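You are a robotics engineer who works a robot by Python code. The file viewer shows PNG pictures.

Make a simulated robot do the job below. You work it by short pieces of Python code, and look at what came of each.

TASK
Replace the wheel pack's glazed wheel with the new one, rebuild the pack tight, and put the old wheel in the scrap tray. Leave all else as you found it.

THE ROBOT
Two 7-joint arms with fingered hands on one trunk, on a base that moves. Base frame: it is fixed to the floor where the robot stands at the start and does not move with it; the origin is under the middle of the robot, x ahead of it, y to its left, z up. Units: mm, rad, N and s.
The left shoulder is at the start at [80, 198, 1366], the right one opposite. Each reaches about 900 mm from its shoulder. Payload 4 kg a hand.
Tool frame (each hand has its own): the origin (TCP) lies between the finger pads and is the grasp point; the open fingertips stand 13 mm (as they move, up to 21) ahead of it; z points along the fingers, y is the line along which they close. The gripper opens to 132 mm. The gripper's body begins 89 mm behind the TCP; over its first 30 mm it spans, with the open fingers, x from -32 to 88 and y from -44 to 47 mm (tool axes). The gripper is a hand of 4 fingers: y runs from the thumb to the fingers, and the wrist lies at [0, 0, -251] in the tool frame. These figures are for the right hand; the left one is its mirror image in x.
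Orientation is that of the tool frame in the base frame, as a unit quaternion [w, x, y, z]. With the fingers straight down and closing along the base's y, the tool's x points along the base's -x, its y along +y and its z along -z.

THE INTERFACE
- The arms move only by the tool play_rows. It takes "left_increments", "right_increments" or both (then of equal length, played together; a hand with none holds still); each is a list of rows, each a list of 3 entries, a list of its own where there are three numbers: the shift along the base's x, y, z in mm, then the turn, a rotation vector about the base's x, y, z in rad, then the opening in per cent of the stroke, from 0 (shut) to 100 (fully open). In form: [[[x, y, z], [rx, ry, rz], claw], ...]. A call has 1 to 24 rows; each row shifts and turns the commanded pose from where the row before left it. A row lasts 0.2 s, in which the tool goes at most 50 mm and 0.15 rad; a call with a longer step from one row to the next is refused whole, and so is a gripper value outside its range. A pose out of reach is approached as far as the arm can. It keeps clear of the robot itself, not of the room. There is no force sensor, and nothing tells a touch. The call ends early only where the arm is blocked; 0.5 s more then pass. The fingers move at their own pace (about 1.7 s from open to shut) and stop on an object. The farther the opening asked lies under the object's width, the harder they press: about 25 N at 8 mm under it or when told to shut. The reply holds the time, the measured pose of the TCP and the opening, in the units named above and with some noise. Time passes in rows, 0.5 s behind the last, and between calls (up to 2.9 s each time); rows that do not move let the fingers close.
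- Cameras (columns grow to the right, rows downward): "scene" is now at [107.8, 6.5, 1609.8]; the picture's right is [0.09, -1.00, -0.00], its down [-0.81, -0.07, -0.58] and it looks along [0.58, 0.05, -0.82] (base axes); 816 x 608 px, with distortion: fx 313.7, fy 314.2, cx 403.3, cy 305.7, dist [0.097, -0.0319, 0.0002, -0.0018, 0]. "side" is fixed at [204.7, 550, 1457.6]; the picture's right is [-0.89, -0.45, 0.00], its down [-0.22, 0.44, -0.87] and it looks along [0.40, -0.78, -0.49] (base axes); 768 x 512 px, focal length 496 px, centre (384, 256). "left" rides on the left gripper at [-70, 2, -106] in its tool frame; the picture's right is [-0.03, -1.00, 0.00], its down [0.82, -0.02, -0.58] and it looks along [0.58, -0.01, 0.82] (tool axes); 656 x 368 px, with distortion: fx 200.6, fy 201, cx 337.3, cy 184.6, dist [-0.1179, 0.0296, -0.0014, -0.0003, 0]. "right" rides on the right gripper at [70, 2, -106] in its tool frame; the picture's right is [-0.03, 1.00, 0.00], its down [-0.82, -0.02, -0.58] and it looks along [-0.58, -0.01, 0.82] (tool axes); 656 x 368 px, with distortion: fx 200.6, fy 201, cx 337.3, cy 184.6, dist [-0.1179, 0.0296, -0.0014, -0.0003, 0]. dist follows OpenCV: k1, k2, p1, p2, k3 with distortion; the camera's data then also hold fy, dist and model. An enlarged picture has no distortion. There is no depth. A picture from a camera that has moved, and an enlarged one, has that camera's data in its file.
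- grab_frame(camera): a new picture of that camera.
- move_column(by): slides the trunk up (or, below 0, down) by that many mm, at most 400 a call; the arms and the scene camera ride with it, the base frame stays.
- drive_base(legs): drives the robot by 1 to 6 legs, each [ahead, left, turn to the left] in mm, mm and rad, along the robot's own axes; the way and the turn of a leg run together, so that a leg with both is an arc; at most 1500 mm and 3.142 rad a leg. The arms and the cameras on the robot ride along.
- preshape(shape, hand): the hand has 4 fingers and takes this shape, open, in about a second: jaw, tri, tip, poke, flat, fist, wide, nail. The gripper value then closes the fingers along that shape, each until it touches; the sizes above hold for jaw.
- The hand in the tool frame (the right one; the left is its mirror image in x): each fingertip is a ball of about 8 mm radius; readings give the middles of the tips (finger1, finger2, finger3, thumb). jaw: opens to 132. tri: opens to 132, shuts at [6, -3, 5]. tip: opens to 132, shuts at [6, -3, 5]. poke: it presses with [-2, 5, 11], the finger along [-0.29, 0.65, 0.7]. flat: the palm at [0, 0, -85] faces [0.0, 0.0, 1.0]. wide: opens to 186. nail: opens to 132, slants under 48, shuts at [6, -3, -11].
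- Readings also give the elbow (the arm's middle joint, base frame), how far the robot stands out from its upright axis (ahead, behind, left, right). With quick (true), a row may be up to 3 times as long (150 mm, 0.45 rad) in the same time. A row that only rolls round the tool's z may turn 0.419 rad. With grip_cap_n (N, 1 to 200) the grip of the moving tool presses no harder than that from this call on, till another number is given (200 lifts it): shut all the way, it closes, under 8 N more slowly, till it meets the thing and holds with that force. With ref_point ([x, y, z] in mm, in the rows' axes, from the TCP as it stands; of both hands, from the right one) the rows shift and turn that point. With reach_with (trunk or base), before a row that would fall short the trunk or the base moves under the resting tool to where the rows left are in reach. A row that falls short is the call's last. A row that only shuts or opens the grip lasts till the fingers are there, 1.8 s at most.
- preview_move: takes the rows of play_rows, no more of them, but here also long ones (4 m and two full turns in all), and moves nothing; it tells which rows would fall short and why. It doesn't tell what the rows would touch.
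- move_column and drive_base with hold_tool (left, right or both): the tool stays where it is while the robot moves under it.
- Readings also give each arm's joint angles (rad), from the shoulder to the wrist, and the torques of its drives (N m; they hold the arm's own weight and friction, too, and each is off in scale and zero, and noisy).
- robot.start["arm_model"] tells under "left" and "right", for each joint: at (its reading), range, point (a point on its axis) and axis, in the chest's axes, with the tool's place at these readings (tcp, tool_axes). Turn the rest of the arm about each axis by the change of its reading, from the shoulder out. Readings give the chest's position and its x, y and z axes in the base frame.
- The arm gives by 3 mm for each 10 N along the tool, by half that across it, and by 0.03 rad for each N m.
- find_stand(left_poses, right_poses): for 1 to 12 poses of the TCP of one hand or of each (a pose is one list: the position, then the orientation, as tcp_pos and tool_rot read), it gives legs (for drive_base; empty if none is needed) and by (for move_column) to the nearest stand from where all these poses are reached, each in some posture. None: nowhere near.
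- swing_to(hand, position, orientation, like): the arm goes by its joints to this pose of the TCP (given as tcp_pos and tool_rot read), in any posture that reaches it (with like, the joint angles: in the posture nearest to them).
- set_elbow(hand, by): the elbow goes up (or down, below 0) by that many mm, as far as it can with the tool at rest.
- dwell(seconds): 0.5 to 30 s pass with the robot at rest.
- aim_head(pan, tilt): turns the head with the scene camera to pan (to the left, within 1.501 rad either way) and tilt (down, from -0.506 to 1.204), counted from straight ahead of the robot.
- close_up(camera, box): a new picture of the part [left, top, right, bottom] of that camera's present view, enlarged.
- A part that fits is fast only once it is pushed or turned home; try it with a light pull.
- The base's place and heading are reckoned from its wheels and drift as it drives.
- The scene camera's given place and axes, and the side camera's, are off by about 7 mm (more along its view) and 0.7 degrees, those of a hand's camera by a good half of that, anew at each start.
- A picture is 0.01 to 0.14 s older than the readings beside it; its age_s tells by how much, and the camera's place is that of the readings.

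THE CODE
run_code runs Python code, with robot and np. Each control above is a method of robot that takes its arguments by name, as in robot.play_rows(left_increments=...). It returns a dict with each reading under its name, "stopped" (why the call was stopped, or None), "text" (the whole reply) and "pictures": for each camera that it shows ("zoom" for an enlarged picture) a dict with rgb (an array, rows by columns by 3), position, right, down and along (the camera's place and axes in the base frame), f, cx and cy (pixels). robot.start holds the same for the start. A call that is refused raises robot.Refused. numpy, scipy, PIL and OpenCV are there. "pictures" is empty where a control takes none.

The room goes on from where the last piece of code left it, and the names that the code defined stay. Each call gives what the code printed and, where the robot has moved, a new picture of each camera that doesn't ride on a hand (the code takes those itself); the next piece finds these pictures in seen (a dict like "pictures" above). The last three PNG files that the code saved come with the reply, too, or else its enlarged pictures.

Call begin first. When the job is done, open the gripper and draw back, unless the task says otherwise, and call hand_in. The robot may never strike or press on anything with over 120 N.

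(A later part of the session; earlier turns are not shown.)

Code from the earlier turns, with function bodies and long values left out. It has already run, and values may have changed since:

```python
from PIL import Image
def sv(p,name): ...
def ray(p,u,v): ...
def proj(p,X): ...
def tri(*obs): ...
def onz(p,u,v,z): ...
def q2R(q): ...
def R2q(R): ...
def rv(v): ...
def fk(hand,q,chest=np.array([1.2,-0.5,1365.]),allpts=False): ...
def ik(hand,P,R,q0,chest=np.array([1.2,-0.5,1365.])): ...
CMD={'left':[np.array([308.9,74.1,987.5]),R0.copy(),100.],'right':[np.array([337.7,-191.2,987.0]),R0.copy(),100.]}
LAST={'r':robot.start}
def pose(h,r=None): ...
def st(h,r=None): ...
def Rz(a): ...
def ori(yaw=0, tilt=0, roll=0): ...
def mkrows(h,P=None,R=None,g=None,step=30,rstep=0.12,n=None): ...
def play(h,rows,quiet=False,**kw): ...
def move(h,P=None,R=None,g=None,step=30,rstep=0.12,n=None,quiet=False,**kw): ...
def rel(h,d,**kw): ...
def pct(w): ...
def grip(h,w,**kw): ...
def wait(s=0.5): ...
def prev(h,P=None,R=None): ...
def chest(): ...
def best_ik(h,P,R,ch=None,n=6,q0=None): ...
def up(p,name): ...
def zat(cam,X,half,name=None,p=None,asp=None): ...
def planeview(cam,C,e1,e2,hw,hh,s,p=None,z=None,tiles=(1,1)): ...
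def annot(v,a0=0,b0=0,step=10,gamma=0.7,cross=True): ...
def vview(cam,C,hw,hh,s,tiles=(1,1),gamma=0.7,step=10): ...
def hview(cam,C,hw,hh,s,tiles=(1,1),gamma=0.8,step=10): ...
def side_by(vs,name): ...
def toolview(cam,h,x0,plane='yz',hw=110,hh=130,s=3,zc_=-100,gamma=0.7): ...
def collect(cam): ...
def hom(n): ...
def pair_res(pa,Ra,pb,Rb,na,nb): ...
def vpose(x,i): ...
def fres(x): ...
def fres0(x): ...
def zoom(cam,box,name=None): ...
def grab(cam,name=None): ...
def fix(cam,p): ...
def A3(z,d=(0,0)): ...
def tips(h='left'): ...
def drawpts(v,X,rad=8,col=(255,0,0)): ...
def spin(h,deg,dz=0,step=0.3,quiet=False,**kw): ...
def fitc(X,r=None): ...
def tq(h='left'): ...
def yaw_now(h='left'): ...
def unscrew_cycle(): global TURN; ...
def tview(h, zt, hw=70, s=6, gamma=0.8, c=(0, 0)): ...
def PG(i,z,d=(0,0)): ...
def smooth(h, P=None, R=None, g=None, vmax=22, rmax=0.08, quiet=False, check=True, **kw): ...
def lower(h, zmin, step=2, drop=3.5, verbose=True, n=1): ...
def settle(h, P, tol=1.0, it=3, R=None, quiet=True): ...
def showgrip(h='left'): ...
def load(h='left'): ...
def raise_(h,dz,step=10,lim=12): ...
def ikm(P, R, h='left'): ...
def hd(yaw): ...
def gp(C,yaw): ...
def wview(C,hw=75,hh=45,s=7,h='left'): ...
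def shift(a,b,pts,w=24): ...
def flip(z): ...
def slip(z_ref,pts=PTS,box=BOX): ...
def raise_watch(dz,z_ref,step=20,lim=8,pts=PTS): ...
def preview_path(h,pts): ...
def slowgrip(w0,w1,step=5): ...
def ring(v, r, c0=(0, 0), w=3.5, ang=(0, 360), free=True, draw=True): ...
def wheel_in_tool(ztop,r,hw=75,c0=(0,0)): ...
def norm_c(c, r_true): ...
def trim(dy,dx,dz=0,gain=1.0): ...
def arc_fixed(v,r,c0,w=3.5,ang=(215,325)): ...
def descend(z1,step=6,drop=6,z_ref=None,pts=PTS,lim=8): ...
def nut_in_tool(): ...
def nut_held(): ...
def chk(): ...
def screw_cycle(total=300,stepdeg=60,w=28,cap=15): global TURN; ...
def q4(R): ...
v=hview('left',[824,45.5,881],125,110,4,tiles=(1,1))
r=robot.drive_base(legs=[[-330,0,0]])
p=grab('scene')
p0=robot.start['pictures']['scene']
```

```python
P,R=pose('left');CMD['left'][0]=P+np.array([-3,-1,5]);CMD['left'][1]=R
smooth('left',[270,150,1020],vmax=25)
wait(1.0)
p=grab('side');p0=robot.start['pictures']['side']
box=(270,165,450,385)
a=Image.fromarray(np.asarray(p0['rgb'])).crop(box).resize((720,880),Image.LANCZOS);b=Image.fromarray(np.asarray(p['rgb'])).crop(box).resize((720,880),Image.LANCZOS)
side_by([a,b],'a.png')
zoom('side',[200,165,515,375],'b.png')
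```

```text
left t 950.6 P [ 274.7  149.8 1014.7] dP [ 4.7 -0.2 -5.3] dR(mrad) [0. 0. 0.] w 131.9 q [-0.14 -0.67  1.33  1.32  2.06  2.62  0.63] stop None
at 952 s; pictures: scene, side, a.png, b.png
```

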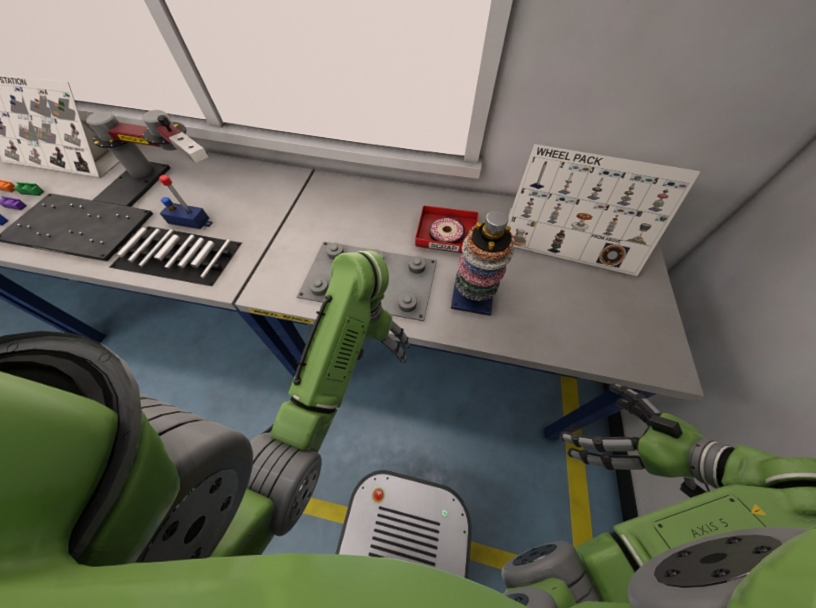

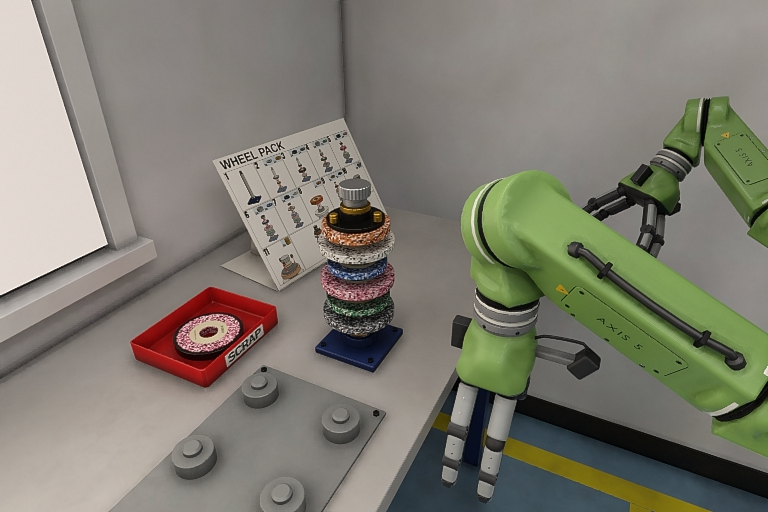

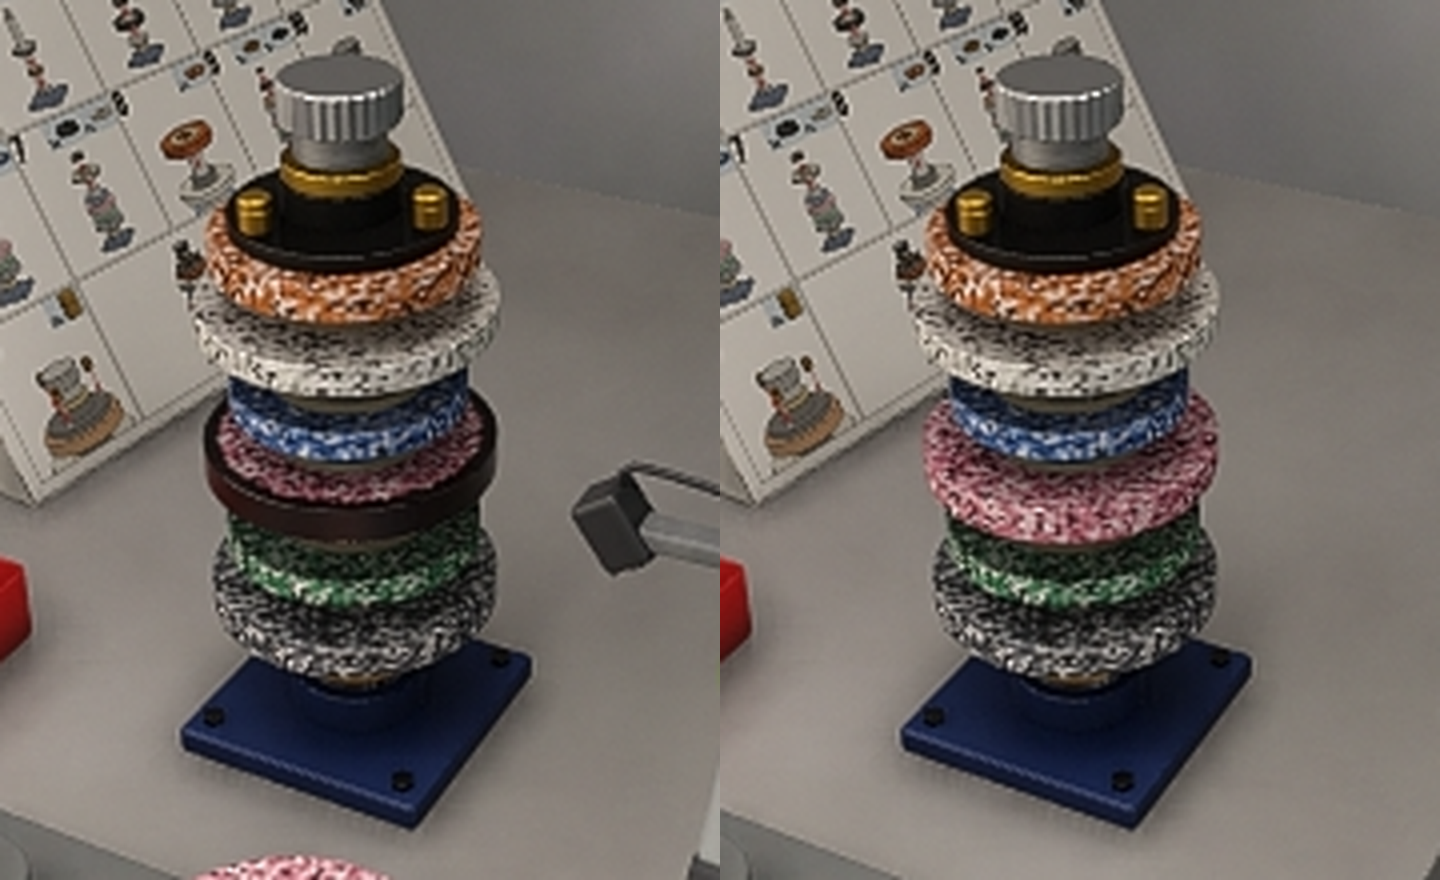

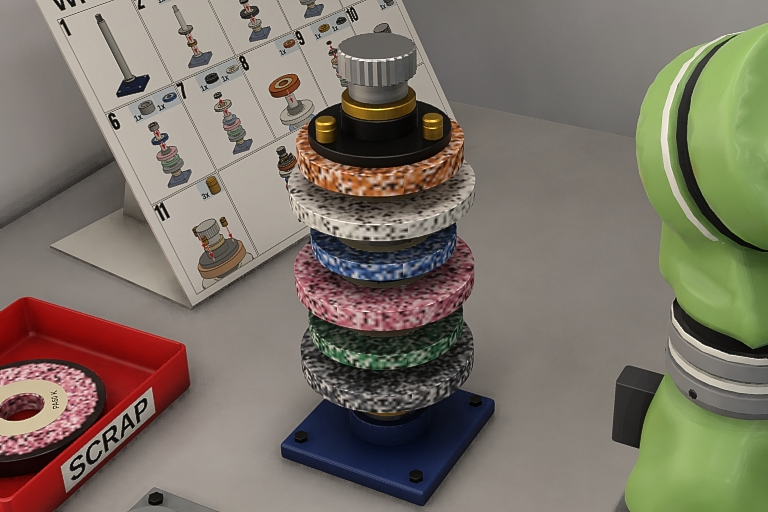

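Request:
hand_in()

```text
Handed in.
```

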